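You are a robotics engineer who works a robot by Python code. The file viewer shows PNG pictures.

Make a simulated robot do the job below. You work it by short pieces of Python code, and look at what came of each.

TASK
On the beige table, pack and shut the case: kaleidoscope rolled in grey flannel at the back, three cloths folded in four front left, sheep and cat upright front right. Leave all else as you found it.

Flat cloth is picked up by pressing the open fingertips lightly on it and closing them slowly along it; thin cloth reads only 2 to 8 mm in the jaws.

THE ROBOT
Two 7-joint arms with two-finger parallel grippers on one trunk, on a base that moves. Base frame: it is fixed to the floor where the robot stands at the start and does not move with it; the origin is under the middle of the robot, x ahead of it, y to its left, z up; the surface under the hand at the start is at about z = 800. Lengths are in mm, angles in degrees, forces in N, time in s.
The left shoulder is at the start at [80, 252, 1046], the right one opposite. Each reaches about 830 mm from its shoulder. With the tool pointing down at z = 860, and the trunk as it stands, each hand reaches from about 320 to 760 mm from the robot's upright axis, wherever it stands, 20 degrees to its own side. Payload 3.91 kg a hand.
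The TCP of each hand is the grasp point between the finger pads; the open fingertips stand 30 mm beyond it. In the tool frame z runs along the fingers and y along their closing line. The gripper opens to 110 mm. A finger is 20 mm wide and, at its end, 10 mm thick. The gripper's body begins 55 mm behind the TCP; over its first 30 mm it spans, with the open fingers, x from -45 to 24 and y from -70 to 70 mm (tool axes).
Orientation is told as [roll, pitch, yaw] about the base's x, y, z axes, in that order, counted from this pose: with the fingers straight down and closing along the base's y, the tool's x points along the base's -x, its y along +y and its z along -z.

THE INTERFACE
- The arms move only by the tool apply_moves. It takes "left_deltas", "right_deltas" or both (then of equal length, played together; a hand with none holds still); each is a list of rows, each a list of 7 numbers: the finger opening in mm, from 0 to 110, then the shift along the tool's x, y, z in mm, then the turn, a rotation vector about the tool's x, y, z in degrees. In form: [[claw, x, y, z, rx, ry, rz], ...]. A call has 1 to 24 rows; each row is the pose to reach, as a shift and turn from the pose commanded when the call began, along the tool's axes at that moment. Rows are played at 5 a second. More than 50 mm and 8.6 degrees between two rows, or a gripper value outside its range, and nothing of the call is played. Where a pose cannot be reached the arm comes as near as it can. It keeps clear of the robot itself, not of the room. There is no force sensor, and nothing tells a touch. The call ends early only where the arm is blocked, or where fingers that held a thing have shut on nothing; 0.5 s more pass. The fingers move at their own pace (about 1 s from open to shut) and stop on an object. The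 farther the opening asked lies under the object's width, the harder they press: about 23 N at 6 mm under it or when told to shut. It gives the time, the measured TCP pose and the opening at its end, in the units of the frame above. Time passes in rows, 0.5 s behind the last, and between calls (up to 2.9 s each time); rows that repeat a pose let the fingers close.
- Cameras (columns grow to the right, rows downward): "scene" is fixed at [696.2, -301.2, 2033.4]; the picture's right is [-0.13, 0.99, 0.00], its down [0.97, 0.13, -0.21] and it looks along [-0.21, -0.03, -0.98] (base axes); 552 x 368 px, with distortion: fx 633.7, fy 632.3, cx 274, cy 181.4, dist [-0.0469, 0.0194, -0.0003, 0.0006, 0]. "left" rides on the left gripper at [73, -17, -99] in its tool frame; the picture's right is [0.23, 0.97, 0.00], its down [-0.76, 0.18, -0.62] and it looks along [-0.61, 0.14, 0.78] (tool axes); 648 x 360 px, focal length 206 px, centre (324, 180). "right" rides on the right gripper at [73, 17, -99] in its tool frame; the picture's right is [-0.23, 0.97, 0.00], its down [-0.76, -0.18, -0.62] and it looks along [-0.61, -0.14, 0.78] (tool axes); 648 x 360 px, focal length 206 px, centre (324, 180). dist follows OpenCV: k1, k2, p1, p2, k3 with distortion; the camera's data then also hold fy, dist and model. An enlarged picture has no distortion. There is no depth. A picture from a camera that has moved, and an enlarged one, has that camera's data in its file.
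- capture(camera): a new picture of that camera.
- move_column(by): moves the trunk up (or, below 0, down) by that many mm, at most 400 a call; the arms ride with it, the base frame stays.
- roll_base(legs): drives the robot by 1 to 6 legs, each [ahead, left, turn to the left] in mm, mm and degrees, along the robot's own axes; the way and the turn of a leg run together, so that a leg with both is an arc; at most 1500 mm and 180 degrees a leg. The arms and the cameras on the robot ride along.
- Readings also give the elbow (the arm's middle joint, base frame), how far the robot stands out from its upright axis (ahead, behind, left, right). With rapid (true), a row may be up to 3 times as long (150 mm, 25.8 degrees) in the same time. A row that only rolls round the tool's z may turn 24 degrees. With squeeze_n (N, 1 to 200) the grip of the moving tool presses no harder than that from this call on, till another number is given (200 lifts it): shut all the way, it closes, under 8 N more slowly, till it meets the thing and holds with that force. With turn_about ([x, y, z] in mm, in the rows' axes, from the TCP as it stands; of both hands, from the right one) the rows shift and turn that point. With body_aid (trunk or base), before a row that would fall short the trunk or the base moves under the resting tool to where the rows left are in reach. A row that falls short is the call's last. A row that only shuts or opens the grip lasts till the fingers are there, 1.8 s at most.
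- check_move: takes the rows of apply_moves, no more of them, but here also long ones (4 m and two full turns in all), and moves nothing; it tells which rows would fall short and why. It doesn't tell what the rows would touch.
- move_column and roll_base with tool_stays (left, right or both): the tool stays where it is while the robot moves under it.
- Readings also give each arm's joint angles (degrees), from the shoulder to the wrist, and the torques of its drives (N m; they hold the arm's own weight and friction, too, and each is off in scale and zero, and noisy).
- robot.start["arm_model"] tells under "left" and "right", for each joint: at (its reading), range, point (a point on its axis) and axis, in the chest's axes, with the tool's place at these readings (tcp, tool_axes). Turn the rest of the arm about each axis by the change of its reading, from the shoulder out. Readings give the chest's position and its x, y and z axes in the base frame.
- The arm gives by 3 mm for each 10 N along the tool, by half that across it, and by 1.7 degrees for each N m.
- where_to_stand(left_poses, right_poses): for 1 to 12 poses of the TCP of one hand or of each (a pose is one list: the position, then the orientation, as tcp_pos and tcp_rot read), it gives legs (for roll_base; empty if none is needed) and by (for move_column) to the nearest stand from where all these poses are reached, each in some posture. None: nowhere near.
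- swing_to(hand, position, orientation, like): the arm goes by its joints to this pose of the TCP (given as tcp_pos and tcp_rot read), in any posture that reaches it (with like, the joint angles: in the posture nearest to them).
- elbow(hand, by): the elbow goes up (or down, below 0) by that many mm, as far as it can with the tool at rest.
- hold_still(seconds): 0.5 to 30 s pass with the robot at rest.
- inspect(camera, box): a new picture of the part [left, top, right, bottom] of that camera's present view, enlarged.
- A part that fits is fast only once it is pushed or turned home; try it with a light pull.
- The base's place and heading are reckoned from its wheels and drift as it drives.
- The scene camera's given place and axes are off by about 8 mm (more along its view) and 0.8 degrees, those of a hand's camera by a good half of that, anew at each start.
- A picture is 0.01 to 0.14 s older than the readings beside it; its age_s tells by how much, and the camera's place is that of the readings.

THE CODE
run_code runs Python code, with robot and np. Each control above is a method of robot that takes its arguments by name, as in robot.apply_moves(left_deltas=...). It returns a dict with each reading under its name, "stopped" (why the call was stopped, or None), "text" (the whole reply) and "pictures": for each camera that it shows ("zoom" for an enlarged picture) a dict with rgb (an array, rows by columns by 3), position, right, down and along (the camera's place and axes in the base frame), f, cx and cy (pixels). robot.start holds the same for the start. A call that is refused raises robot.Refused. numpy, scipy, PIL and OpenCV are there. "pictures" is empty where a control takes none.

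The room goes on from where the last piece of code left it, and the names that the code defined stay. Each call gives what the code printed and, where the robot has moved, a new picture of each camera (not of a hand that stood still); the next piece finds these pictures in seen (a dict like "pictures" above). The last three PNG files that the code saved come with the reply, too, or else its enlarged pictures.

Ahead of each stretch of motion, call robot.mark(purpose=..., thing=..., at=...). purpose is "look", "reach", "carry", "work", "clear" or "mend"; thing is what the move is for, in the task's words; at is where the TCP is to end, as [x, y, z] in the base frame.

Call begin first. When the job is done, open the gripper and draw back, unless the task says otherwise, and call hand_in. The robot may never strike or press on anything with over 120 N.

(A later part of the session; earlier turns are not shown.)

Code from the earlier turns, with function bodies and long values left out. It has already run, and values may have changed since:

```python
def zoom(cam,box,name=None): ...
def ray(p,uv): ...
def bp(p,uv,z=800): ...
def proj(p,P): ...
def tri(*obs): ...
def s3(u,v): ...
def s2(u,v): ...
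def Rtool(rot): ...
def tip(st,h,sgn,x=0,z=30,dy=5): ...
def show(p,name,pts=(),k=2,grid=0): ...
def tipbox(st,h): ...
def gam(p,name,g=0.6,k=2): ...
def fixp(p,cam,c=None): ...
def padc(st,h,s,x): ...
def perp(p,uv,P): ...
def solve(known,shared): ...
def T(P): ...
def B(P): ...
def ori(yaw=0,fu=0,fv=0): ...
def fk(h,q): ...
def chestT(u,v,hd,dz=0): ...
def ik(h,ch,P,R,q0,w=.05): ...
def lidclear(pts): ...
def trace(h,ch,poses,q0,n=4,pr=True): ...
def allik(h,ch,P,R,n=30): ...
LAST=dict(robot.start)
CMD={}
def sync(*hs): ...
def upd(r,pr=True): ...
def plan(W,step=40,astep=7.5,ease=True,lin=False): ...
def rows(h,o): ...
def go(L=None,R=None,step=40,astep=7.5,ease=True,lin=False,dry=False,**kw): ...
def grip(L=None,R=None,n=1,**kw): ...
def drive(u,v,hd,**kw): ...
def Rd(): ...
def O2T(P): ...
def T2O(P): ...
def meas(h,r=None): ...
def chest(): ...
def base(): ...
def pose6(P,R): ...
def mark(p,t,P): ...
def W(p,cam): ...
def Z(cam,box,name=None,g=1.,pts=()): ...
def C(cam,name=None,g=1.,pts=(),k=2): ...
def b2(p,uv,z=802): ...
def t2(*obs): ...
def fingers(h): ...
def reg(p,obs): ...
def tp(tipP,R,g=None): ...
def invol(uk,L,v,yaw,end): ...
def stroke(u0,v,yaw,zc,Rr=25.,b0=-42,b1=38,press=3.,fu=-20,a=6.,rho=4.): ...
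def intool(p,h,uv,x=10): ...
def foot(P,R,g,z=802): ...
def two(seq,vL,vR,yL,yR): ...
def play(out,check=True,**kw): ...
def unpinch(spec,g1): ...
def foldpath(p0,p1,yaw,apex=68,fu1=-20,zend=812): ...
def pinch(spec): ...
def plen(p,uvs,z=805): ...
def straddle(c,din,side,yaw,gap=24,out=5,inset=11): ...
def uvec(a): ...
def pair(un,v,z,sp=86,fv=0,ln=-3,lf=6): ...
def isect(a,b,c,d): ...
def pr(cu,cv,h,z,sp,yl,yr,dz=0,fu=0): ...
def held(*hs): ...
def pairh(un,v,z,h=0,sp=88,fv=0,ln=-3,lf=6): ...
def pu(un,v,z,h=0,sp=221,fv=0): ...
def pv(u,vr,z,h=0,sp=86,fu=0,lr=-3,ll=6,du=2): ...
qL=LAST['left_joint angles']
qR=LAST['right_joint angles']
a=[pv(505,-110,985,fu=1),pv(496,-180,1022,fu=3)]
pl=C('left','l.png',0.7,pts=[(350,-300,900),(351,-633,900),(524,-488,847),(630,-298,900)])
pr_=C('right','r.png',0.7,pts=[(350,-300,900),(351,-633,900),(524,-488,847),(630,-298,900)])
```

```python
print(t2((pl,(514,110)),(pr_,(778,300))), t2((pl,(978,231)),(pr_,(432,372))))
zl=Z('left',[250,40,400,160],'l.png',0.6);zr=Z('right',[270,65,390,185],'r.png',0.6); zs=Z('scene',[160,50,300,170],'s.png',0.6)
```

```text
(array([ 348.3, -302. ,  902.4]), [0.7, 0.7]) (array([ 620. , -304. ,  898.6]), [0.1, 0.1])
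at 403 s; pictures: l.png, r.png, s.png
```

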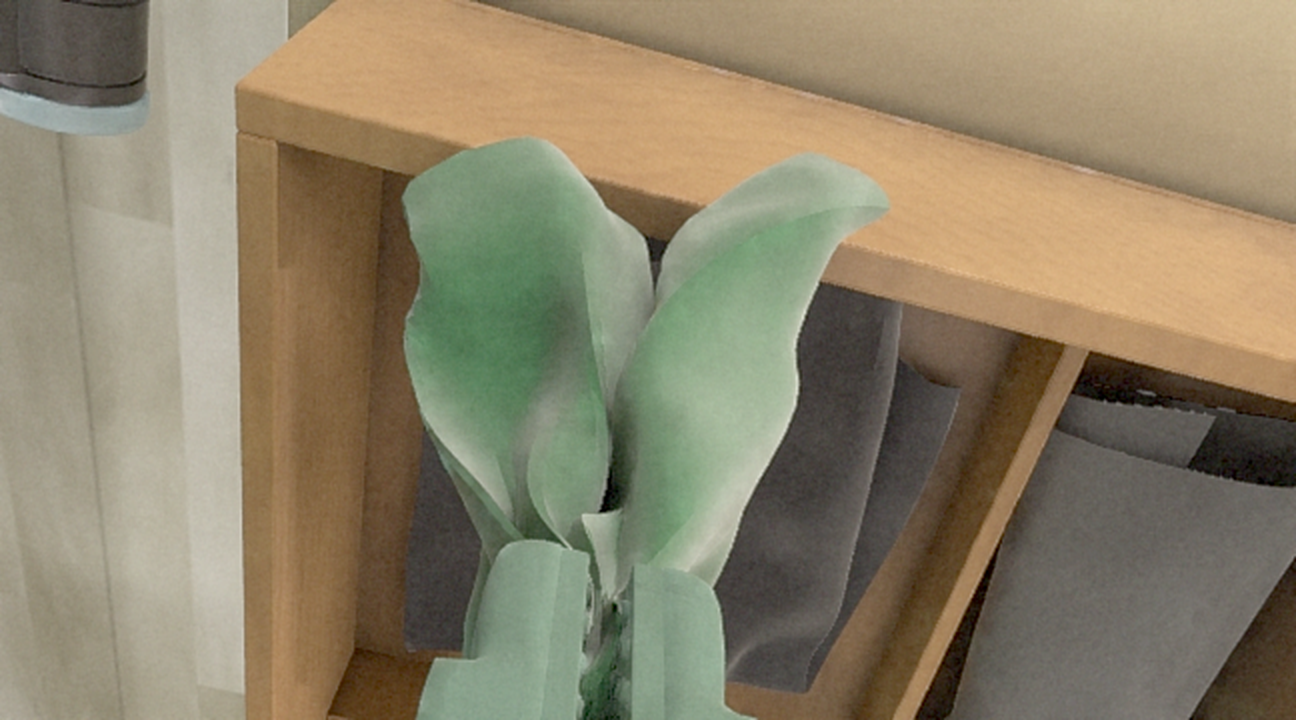

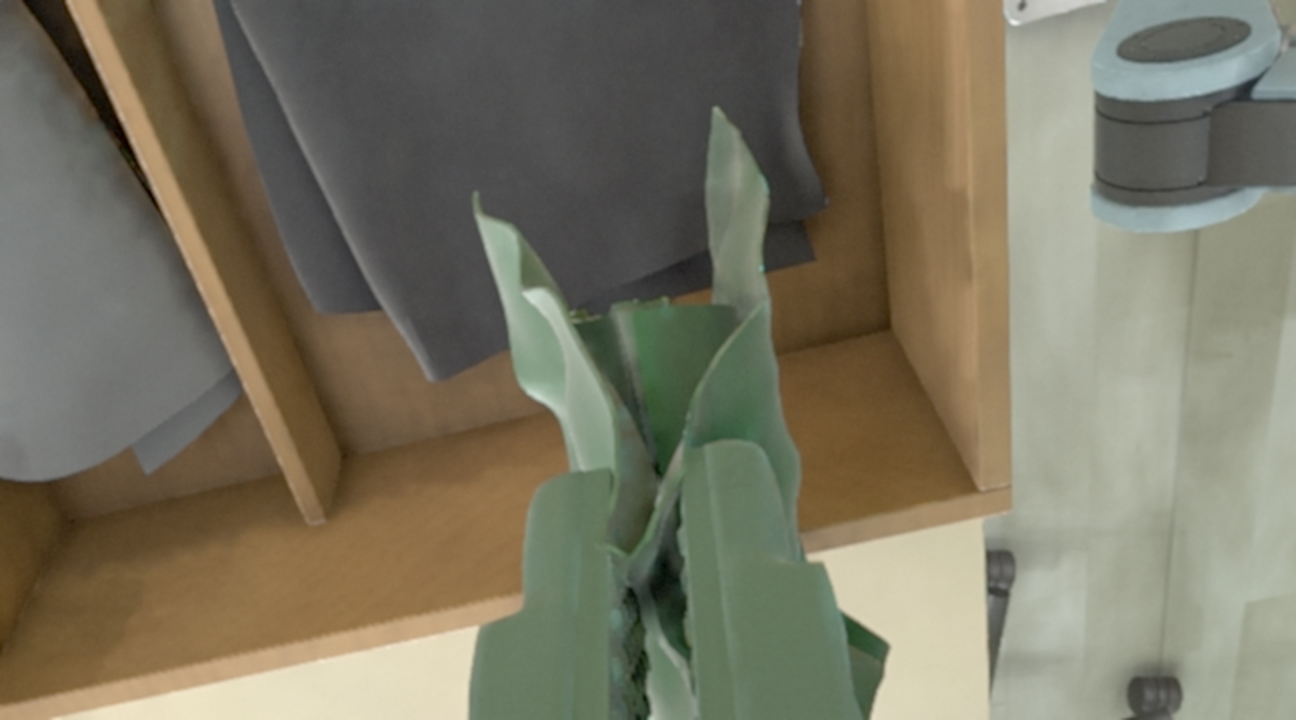

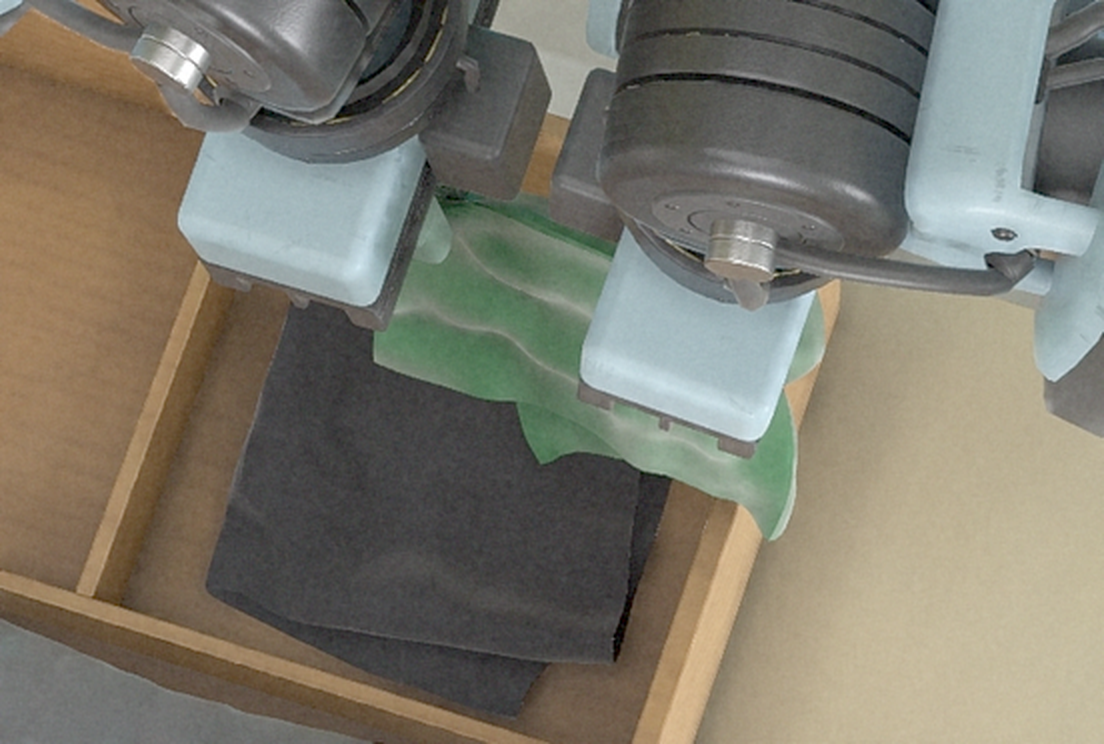

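```python
print('far outer corner',t2((zs,(375,358)),(zr,(476,195))))
for p in [(570,320),(580,315),(615,305),(735,307)]:
    print(p,'inner far corner?',t2((zs,(545,462)),(zr,p)))
print('far crease end',t2((zs,(775,540)),(zl,(888,205))))
for p in [(585,515),(620,512)]:
  for q in [(615,305),(735,307),(570,320)]:
    print(p,q,t2((zl,p),(zr,q)))
for z in (880,900,920,940,960): print(z,b2(zr,(615,305),z),b2(zr,(735,307),z),b2(zr,(570,320),z),b2(zr,(717,108),z),b2(zr,(888,645),z))
Z('right',[300,95,370,135],'r.png',0.5);Z('left',[295,105,345,145],'l.png',0.6);Z('scene',[195,80,275,140],'s.png',0.6)
```

```text
far outer corner (array([ 446.6, -411.6,  926.1]), [1.1, 1.1])
(570, 320) inner far corner? (array([ 443.6, -361.4,  868.4]), [4.3, 4.3])
(580, 315) inner far corner? (array([ 442. , -361.4,  865.9]), [5.3, 5.3])
(615, 305) inner far corner? (array([ 437. , -361. ,  860.2]), [9.1, 9.1])
(735, 307) inner far corner? (array([ 422.9, -358.4,  862.3]), [23.4, 23.4])
far crease end (array([ 461.2, -285.5,  922.4]), [3.3, 3.3])
(585, 515) (615, 305) (array([ 424.4, -372.1,  896.4]), [3.2, 3.2])
(585, 515) (735, 307) (array([ 412.2, -368.4,  903.4]), [9.1, 9.1])
(585, 515) (570, 320) (array([ 429.3, -371.6,  898.4]), [8.2, 8.2])
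(620, 512) (615, 305) (array([ 428.2, -370.9,  893.3]), [0.5, 0.5])
(620, 512) (735, 307) (array([ 415.8, -367.1,  901.9]), [12.8, 12.8])
(620, 512) (570, 320) (array([ 433.2, -370.5,  894.8]), [4.6, 4.6])
880 [ 428.2 -365.1  880. ] [ 401.7 -357.8  880. ] [ 439.  -364.2  880. ] [ 398.4 -400.9  880. ] [ 375.5 -248.   880. ]
900 [ 427.5 -373.8  900. ] [ 402.9 -367.   900. ] [ 437.4 -372.9  900. ] [ 399.9 -407.   900. ] [ 378.7 -265.4  900. ]
920 [ 426.7 -382.5  920. ] [ 404.1 -376.2  920. ] [ 435.9 -381.7  920. ] [ 401.3 -413.   920. ] [ 381.8 -282.7  920. ]
940 [ 426.  -391.2  940. ] [ 405.3 -385.5  940. ] [ 434.3 -390.5  940. ] [ 402.8 -419.   940. ] [ 385.  -300.1  940. ]
960 [ 425.2 -399.9  960. ] [ 406.5 -394.7  960. ] [ 432.8 -399.2  960. ] [ 404.2 -425.1  960. ] [ 388.1 -317.5  960. ]
at 403 s; pictures: r.png, l.png, s.png
```

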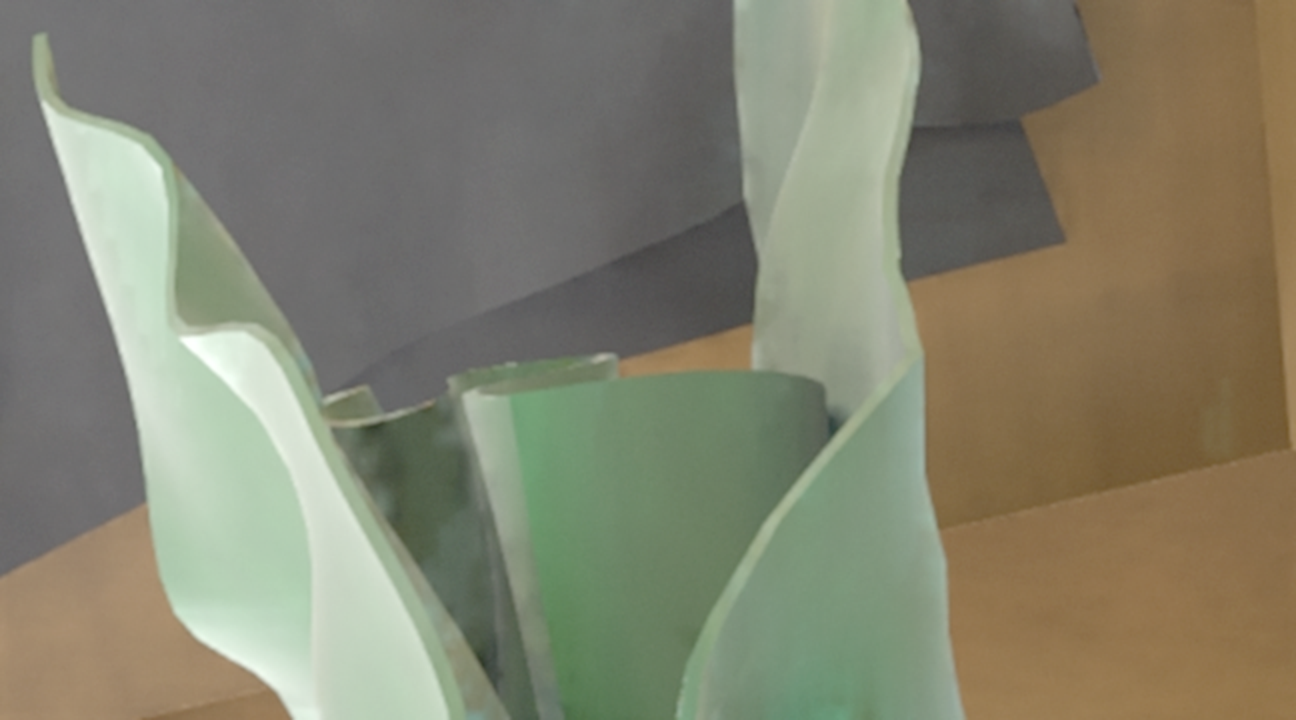

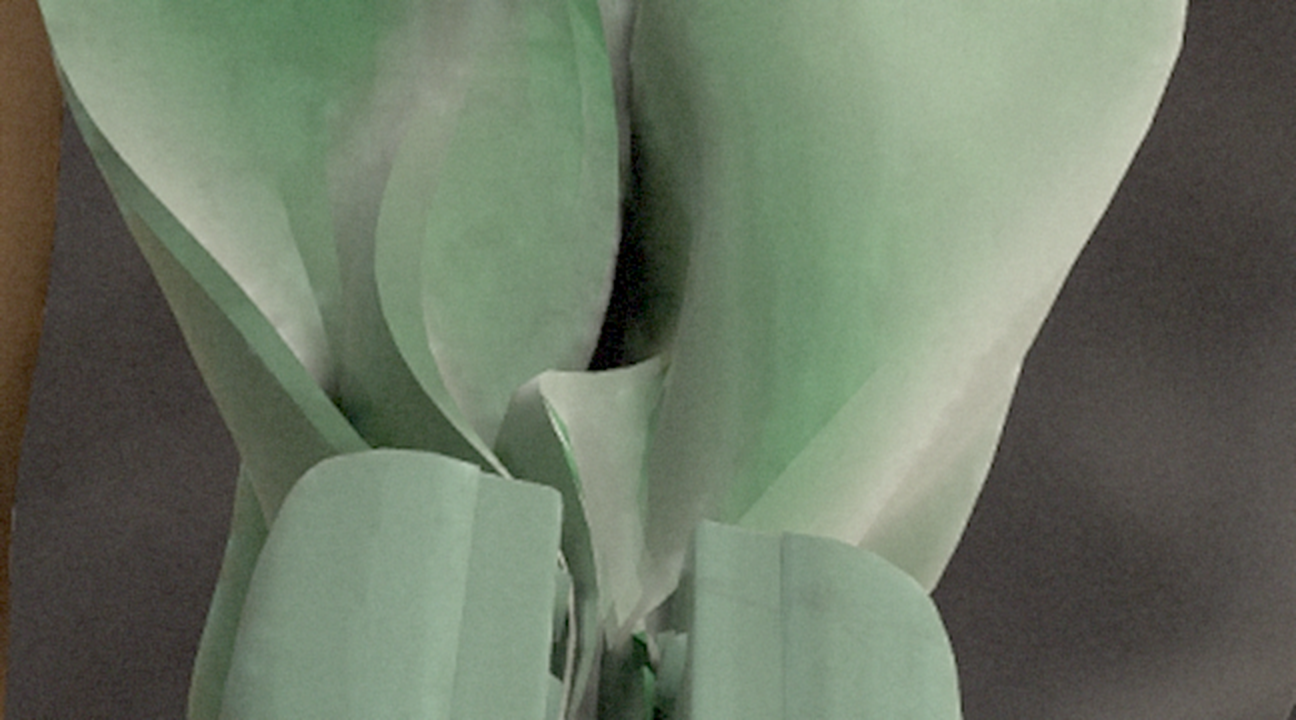

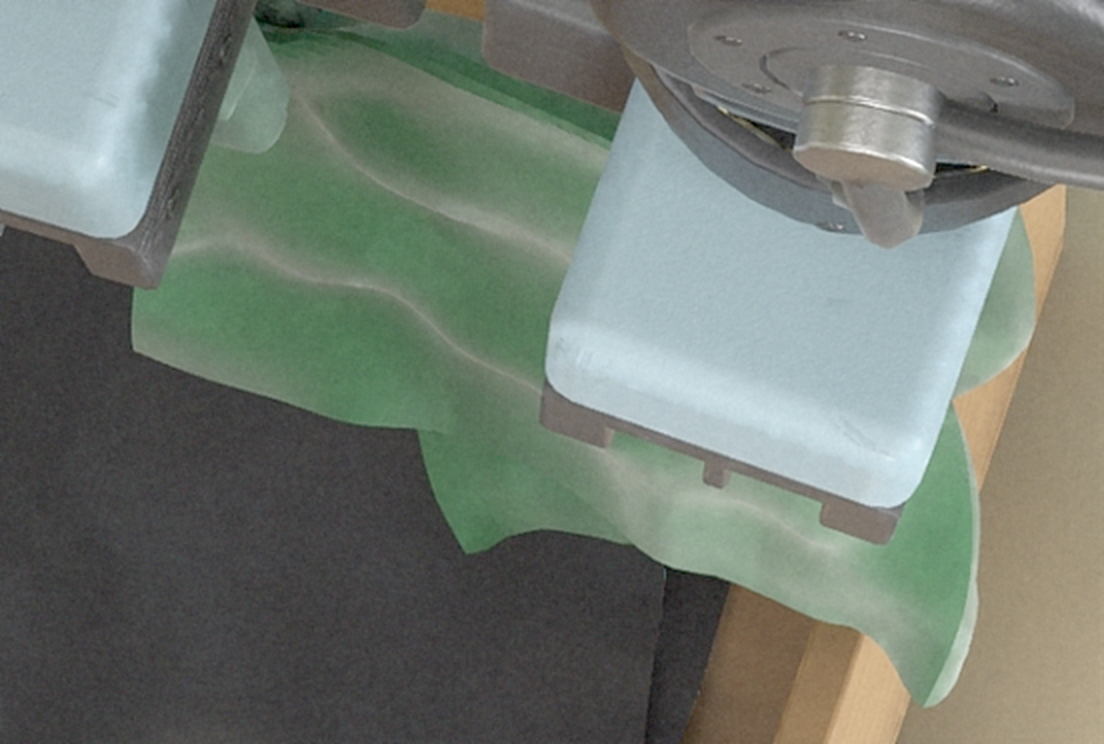

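```python
qL=LAST['left_joint angles'];qR=LAST['right_joint angles']
for st in [(45,-85,-6),(30,-70,-10)]:
    print(st); ch=chestT(*st)
    seq=[pv(510,-170,1070,h=0,fu=3),pv(470,-130,1040,h=-45,du=1),pv(450,-105,960,h=-90,du=0),pv(470,-105,815,h=-90,du=0)]
    trace('left',ch,[s[0][:2] for s in seq],qL); trace('right',ch,[s[1][:2] for s in seq],qR)
```

```text
(45, -85, -6)
left [ 514.  -81. 1100.] err 0.0 [152.  22. -86.  90. 122. -98. -10.] elb [ 440.  223. 1202.] lid 275
left [ 534.  -68. 1070.] err 0.0 [ 144.   22.  -82.   90.  115. -102.  -56.] elb [ 457.  226. 1166.] lid 267
left [ 539. -105.  990.] err 0.0 [ 135.   16.  -83.   88.  107. -102.  -99.] elb [ 477.  186. 1117.] lid 216
left [ 559. -105.  845.] err 0.0 [ 123.   16.  -91.   88.   95.  -90. -102.] elb [ 485.  189. 1042.] lid 201
right [ 512. -172. 1100.] err 0.0 [ 146.   16.  -78.   85.  115. -108.  -20.] elb [ 391. -438. 1177.] lid 194
right [ 469. -131. 1070.] err 0.0 [151.  15. -85.  97. 117. -96.  35.] elb [ 382. -430. 1201.] lid 235
right [ 448. -105.  990.] err 0.0 [152.  11. -95. 106. 114. -83.  86.] elb [ 388. -409. 1202.] lid 240
right [ 468. -105.  845.] err 0.0 [ 139.    8. -108.  107.   98.  -71.   89.] elb [ 419. -396. 1129.] lid 200
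(30, -70, -10)
left [ 514.  -81. 1100.] err 0.0 [152.  24. -87.  90. 121. -99.  -9.] elb [ 445.  224. 1200.] lid 275
left [ 534.  -68. 1070.] err 0.0 [ 145.   25.  -83.   89.  115. -103.  -56.] elb [ 460.  227. 1164.] lid 267
left [ 539. -105.  990.] err 0.0 [ 135.   19.  -84.   87.  107. -102.  -98.] elb [ 480.  187. 1117.] lid 216
left [ 559. -105.  845.] err 0.0 [ 123.   19.  -92.   88.   96.  -90. -102.] elb [ 487.  189. 1043.] lid 201
right [ 512. -172. 1100.] err 0.0 [ 146.   11.  -78.   77.  113. -108.  -27.] elb [ 360. -420. 1177.] lid 194
right [ 469. -131. 1070.] err 0.0 [150.  12. -84.  92. 115. -97.  28.] elb [ 351. -419. 1196.] lid 247
right [ 448. -105.  990.] err 0.0 [150.   9. -95. 101. 113. -84.  80.] elb [ 357. -402. 1194.] lid 255
right [ 468. -105.  845.] err 0.0 [ 138.    6. -107.  101.   98.  -72.   83.] elb [ 386. -393. 1120.] lid 218
at 403 s; pictures: none, as the robot has not moved
```

```python
mark('mend','green cloth',[440,-105,935])
a=[pv(438,-400,1072,fu=3)]
go(L=[x[0] for x in a],R=[x[1] for x in a],step=25)
drive(45,-85,-6)
print(CMD['right'][0])
a=[pv(495,-140,1035,h=-45,du=1),pv(490,-108,975,h=-85,du=0),pv(470,-105,940,h=-90,du=0),pv(440,-105,906,h=-90,du=0)]
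go(L=[x[0] for x in a],R=[x[1] for x in a],step=26)
zl=Z('left',[200,20,440,200],'l.png',0.7);zr=Z('right',[200,20,440,200],'r.png',0.7)
```

```text
t 404.1 | l [ 442.  -310.7 1101.9] err [0.5 0.1 0.1] w 3.5 q [ 153   16  -83   86  122 -100  -11] | r [ 439.7 -401.6 1102.1] err [ 0.1 -0.   0.2] w 6.8 q [ 148   21  -75   90  118 -110  -15]
t 406.6 stopped None
  left [ 501.6 -115.7 1101.3] err [0. 0. 0.] w 3.5 q [ 153.   16.  -83.   86.  122. -100.  -11.] elb [ 446.  190. 1194.]
  right [ 493.3 -205.1 1102.1] err [0. 0. 0.] w 6.5 q [ 148.   21.  -75.   90.  118. -110.  -15.] elb [ 379. -470. 1166.]
base [ 46.8 -84.4  -6.4]
[ 493.3 -205.1 1102.1]
t 410.4 | l [ 528.9 -105.7  935.9] err [-0.2 -0.7  0.1] w 3.5 q [134  18 -86  94 106 -97 -96] | r [ 438.2 -105.5  935.8] err [-0.3 -0.5 -0.2] w 2.4 q [149  10 -97 110 110 -80  90]
at 410 s; pictures: scene, right, left, l.png, r.png
```

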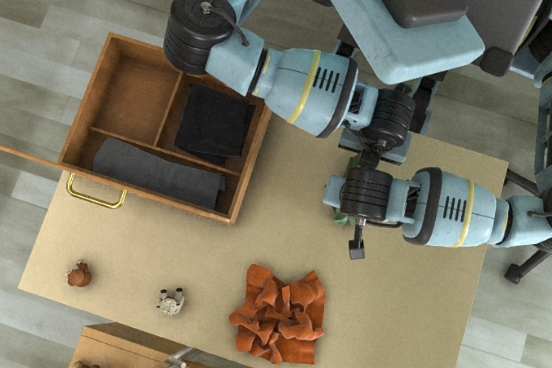

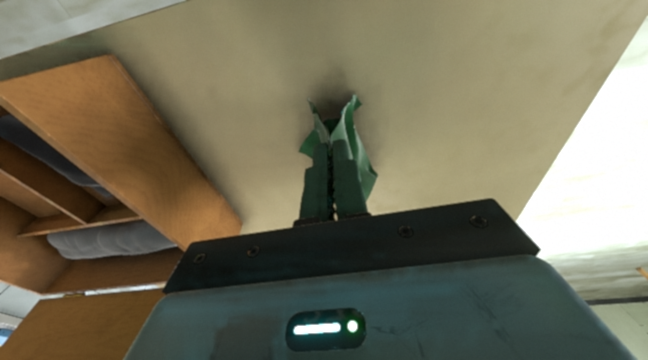

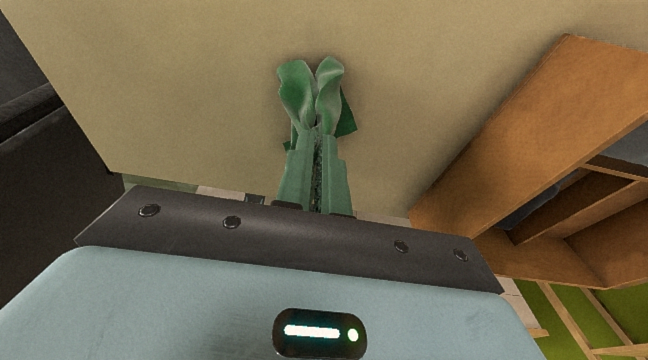

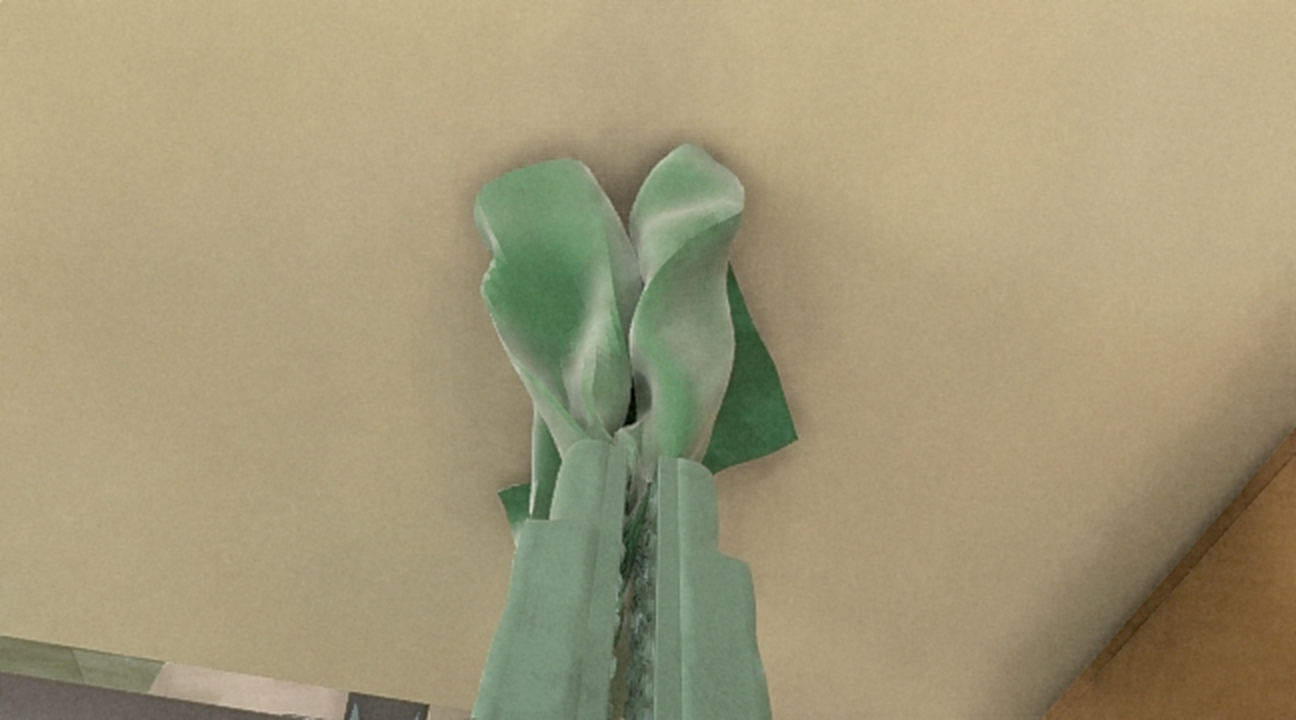

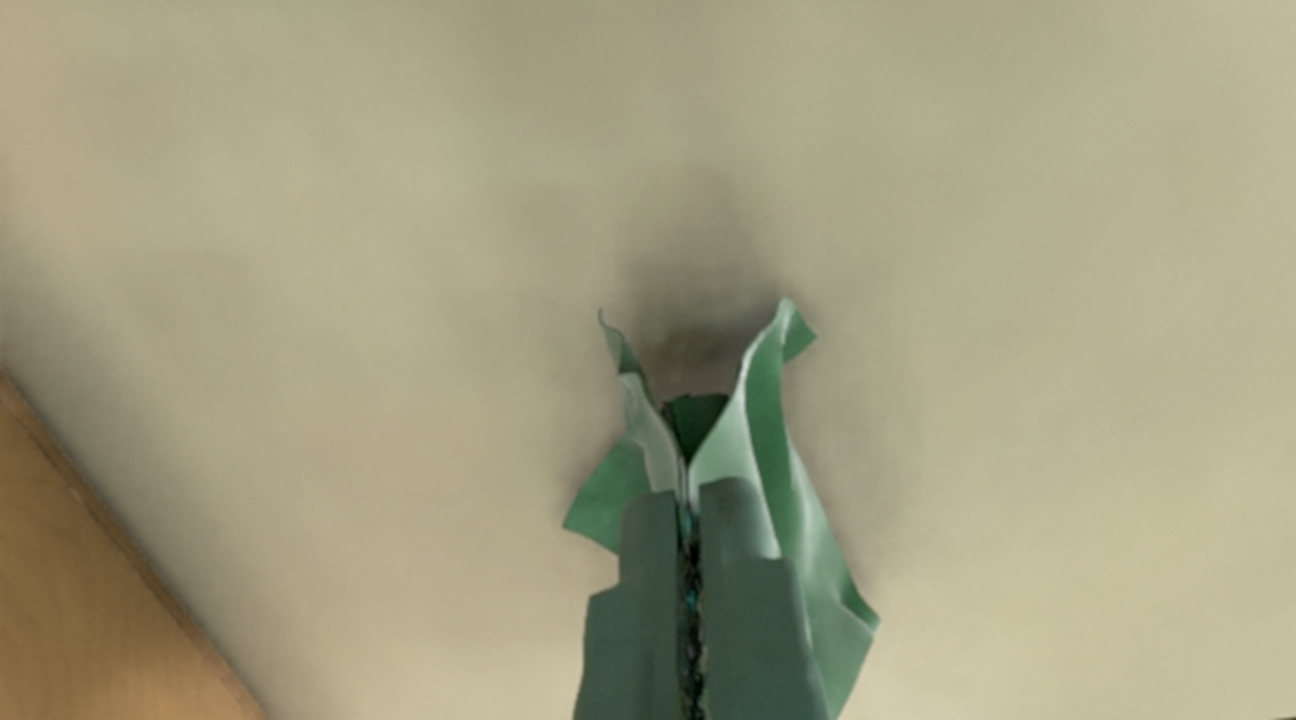

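```python
a=[pv(445,-105,885,h=-90,du=0),pv(452,-105,862,h=-90,du=0)]
go(L=[x[0] for x in a],R=[x[1] for x in a],step=16)
zl=Z('left',[200,20,440,200],'l.png',0.7);zr=Z('right',[200,20,440,200],'r.png',0.7)
```

```text
t 411.7 | l [ 540.2 -105.9  891.8] err [-1.  -0.9 -0. ] w 3.5 q [130  18 -88  93 101 -94 -98] | r [ 450.6 -105.7  891.7] err [ 0.2 -0.7 -0.3] w 2.4 q [ 144   10 -101  109  104  -77   90]
at 412 s; pictures: scene, right, left, l.png, r.png
```

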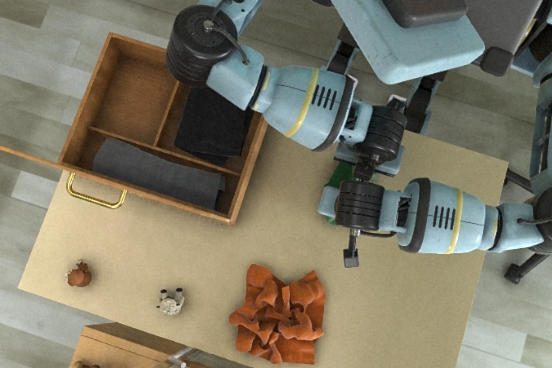

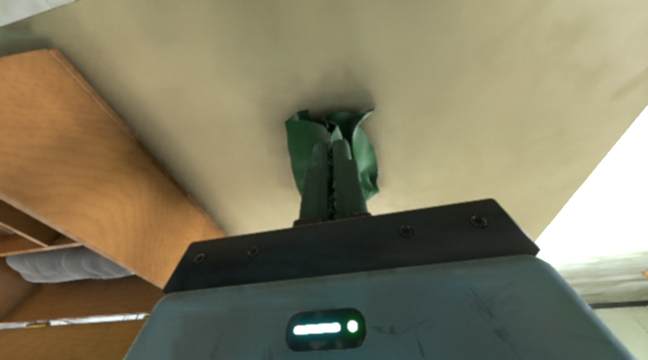

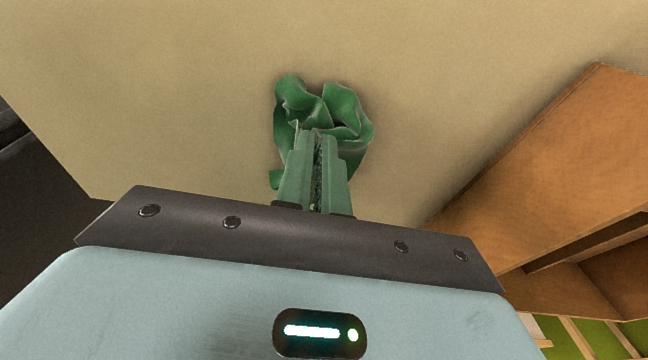

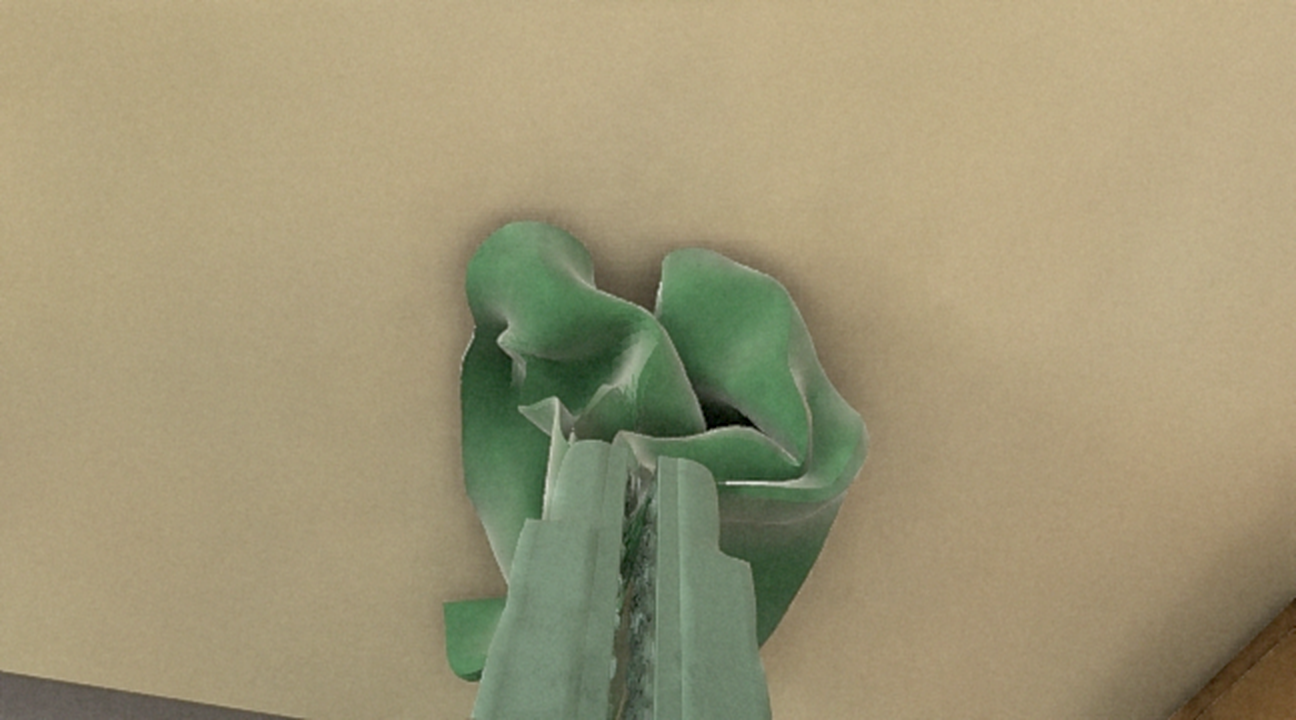

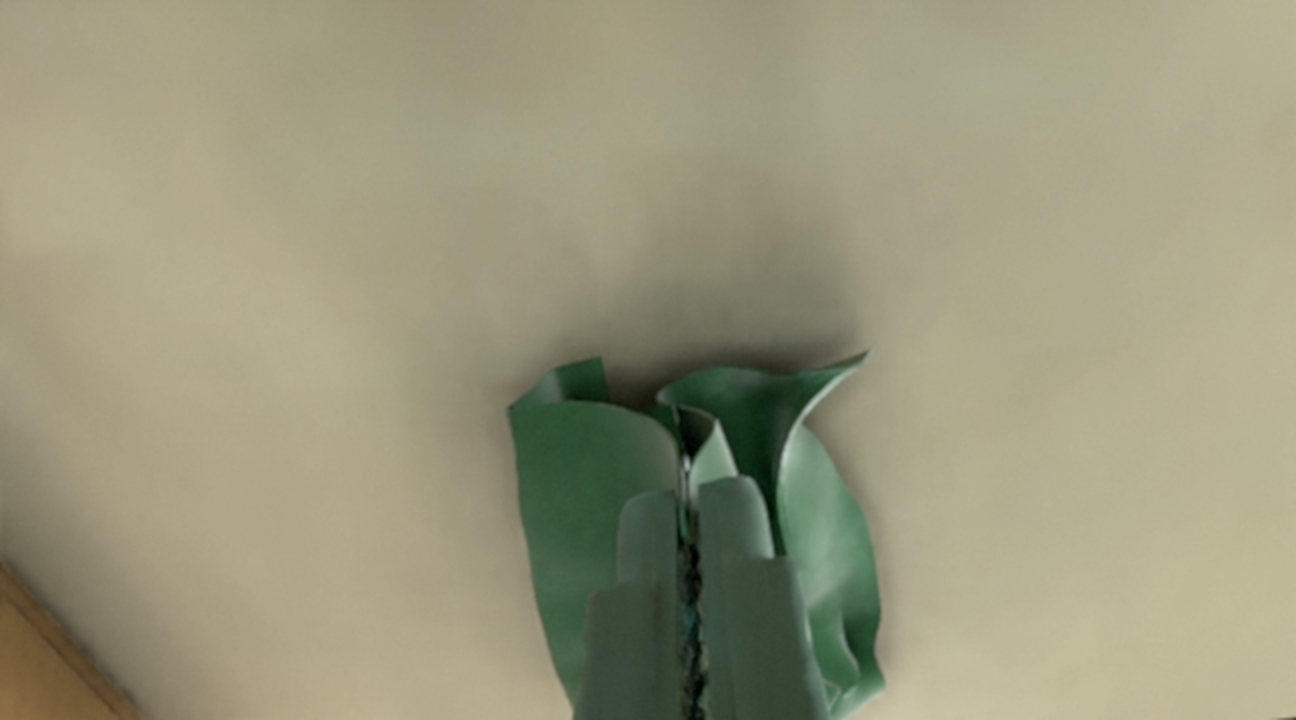

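```python
a=[pv(462,-118,845,h=-90,du=0),pv(470,-132,826,h=-90,du=0)]
go(L=[x[0] for x in a],R=[x[1] for x in a],step=18)
grip(L=30,R=30)
mark('mend','green cloth',[432,-65,905])
go(L=[tp([560,-130,870],ori(-179.9,6),30),tp([550,-90,895],ori(-140,4),34),tp([490,-55,895],ori(-70,0),38),tp([440,-55,885],ori(-10,0),40)],
   R=[tp([468,-134,870],ori(0,-3),30),tp([440,-175,895],ori(0,0),34),tp([430,-205,905],ori(0,0),38),tp([430,-210,905],ori(0,0),40)],step=35,astep=8)
zl=Z('left',[200,20,440,200],'l.png',0.7);zr=Z('right',[300,20,540,200],'r.png',0.7)
```

```text
t 413.0 | l [ 559.1 -132.8  856. ] err [-0.1 -0.8  0.2] w 3.5 q [ 127   13  -92   85   99  -91 -101] | r [ 468.1 -132.8  855.6] err [-0.3 -0.8 -0.4] w 2.4 q [ 142   13 -105  110  100  -74   87]
t 413.8 | l [ 559.  -132.9  856.1] err [-0.2 -0.9  0.3] w 29.7 q [ 127   13  -92   85   99  -91 -101] | r [ 468.3 -132.9  855.8] err [-0.2 -0.9 -0.2] w 30.5 q [ 142   13 -105  110  100  -74   87]
t 419.0 | l [439.7 -56.2 914.5] err [-0.3 -1.2 -0.5] w 40.5 q [ 148   27 -100  122  108  -80   88] | r [ 430.  -211.2  935.2] err [-0.  -1.2  0.2] w 40.5 q [149  29 -99 121 111 -82  82]
at 419 s; pictures: scene, right, left, l.png, r.png
```

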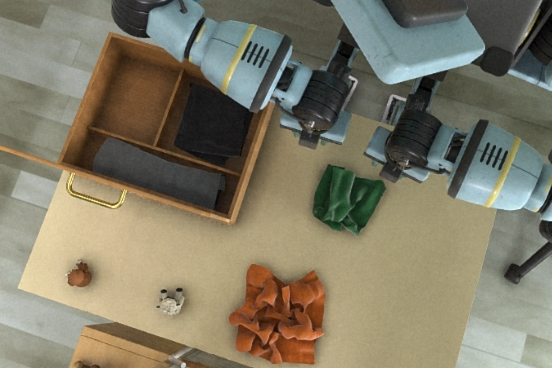

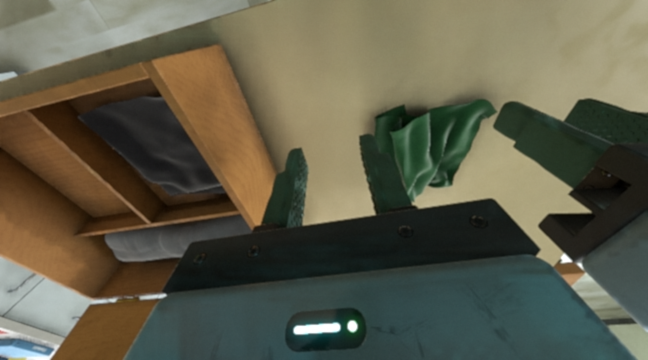

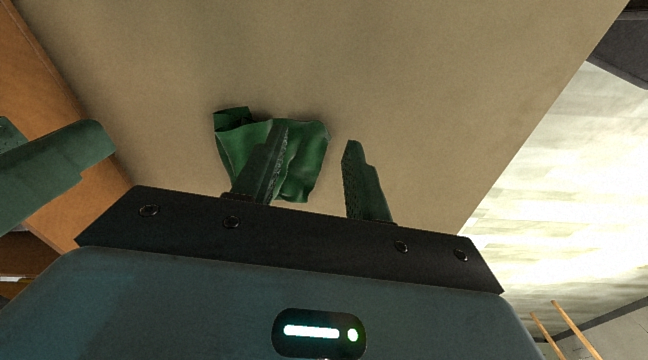

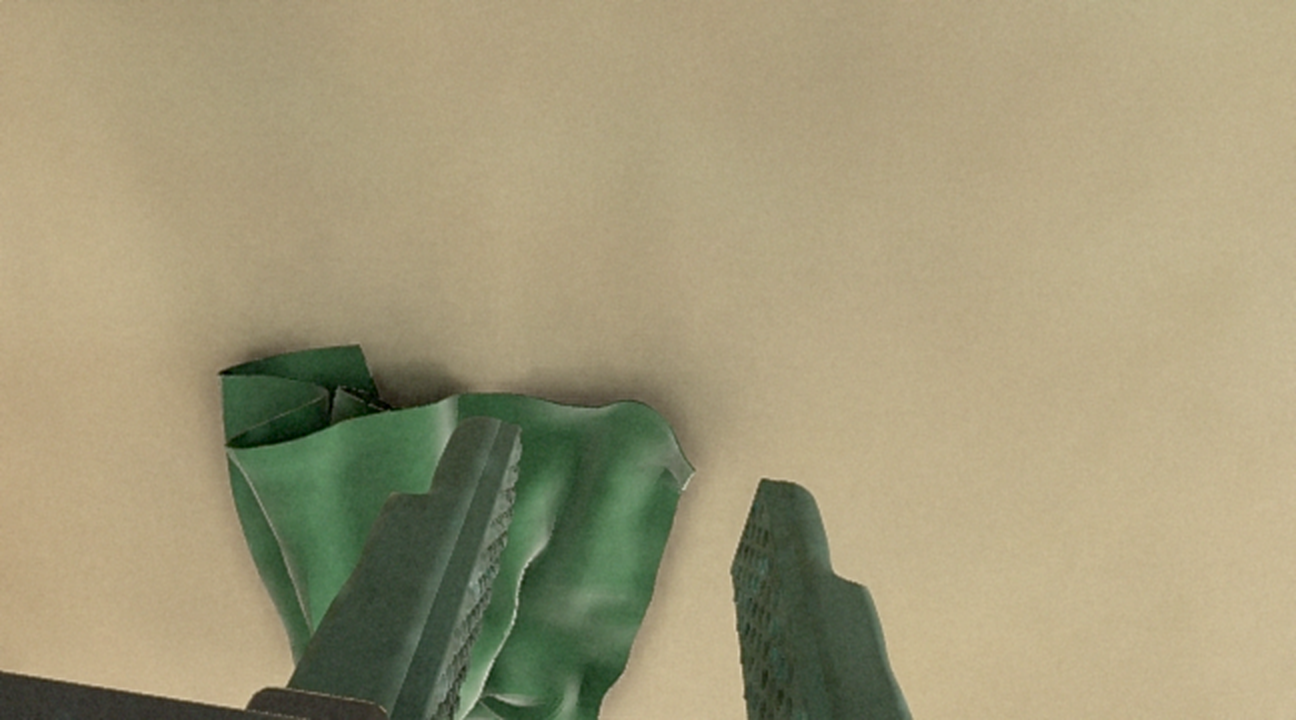

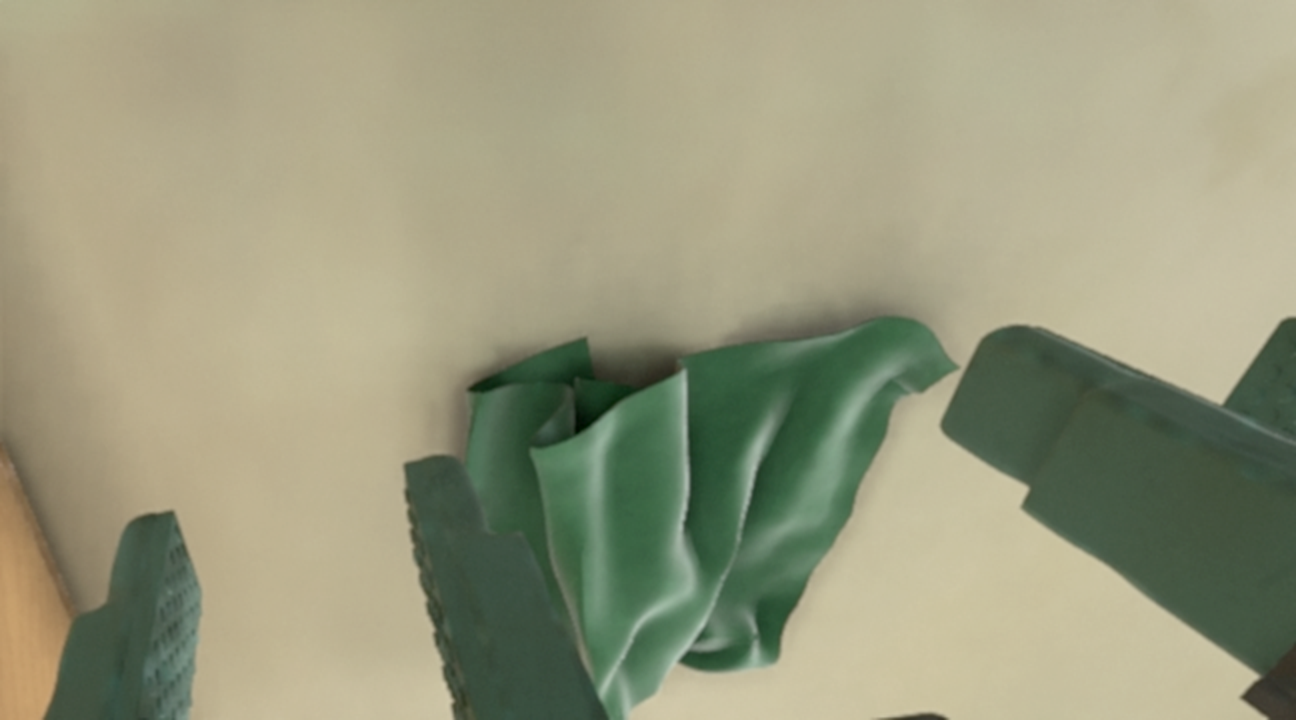

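```python
print('corner',t2((zl,(695,472)),(zr,(958,367))))
print('hem hump',t2((zl,(630,402)),(zr,(885,317))))
print('hem',t2((zl,(458,395)),(zr,(680,360))))
print('rcorner',t2((zl,(358,346)),(zr,(586,338))))
print('rfold',t2((zl,(219,374)),(zr,(469,389))))
print('mid',t2((zl,(226,446)),(zr,(531,450))))
zs=Z('scene',[300,150,400,245],'s.png',0.6,pts=[(440,-60,803),(440,-100,803),(480,-60,803)]);Z('left',[270,95,350,155],'l.png',0.5)
```

```text
corner (array([465.2, -42. , 823.3]), [0.4, 0.4])
hem hump (array([450.4, -59.2, 816.8]), [0.5, 0.5])
hem (array([ 456. , -104.7,  804.7]), [0.6, 0.6])
rcorner (array([ 445.4, -129.7,  801.9]), [0.4, 0.4])
rfold (array([ 451.1, -163.7,  808.6]), [0.4, 0.4])
mid (array([ 458.9, -153.1,  834.8]), [0.6, 0.6])
at 419 s; pictures: s.png, l.png
```

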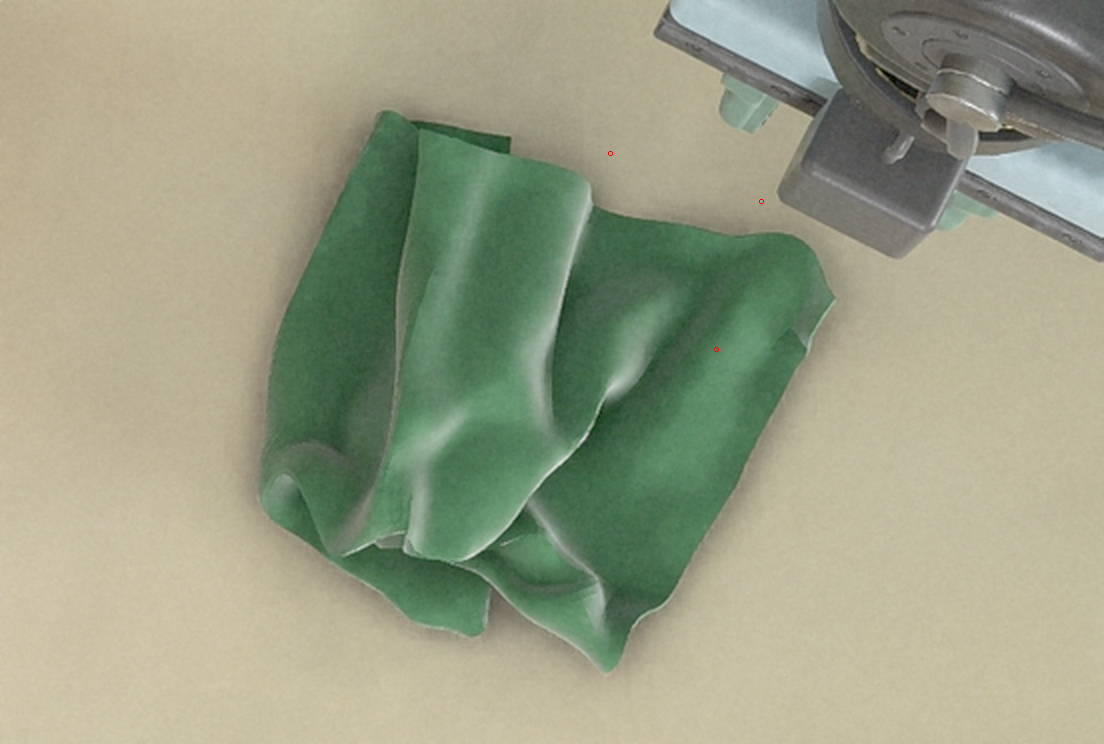

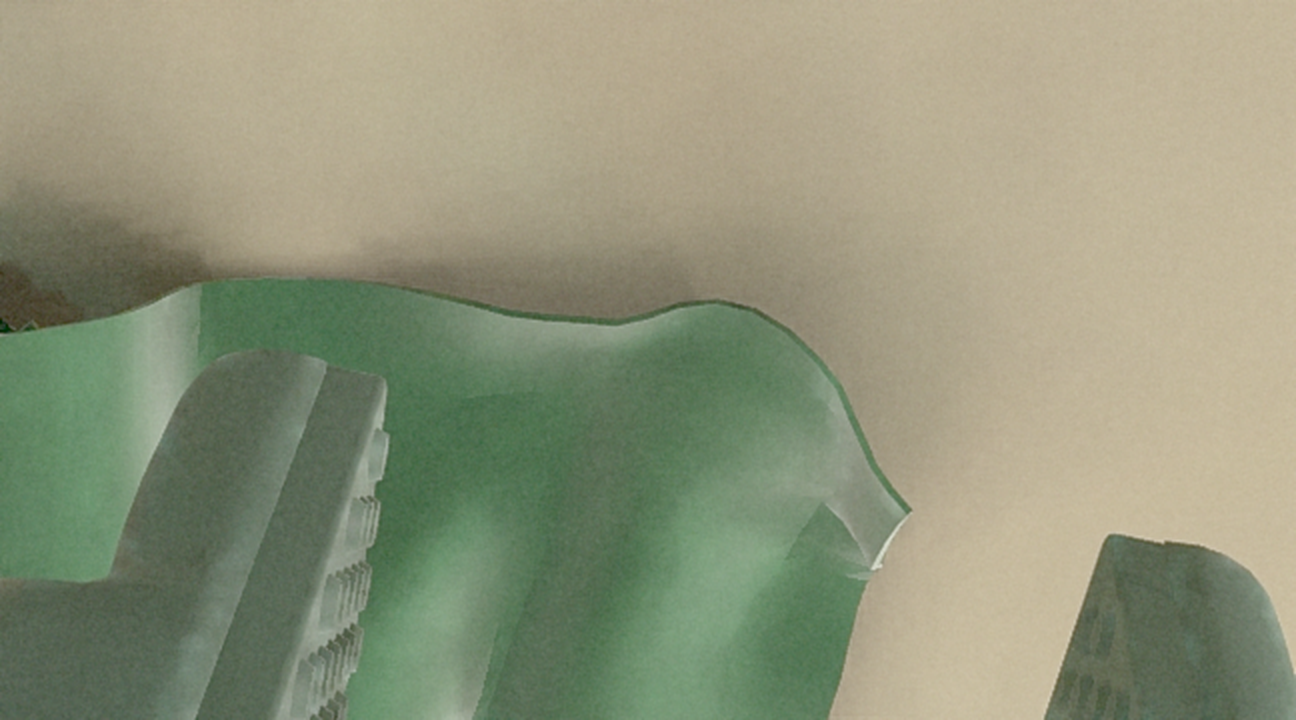

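```python
mark('mend','green cloth',[462,-55,832])
go(L=[tp([458,-54,845],ori(0),42),tp([462,-54,815],ori(0),42),tp([462,-54,802.5],ori(0),42)],step=25)
pinch({'left':[0,0,0]})
zl=Z('left',[230,50,410,190],'l.png',0.6);zr=Z('right',[340,40,540,200],'r.png',0.6)
```

```text
t 420.4 | l [461.5 -55.2 832.8] err [-0.5 -1.2  0.3] w 40.5 q [ 141   26 -109  120   98  -73   97]
t 424.0 | l [461.4 -55.3 833. ] err [-0.6 -1.3  0.5] w 1.9 q [ 141   26 -109  120   98  -73   97]
at 424 s; pictures: scene, left, l.png, r.png
```

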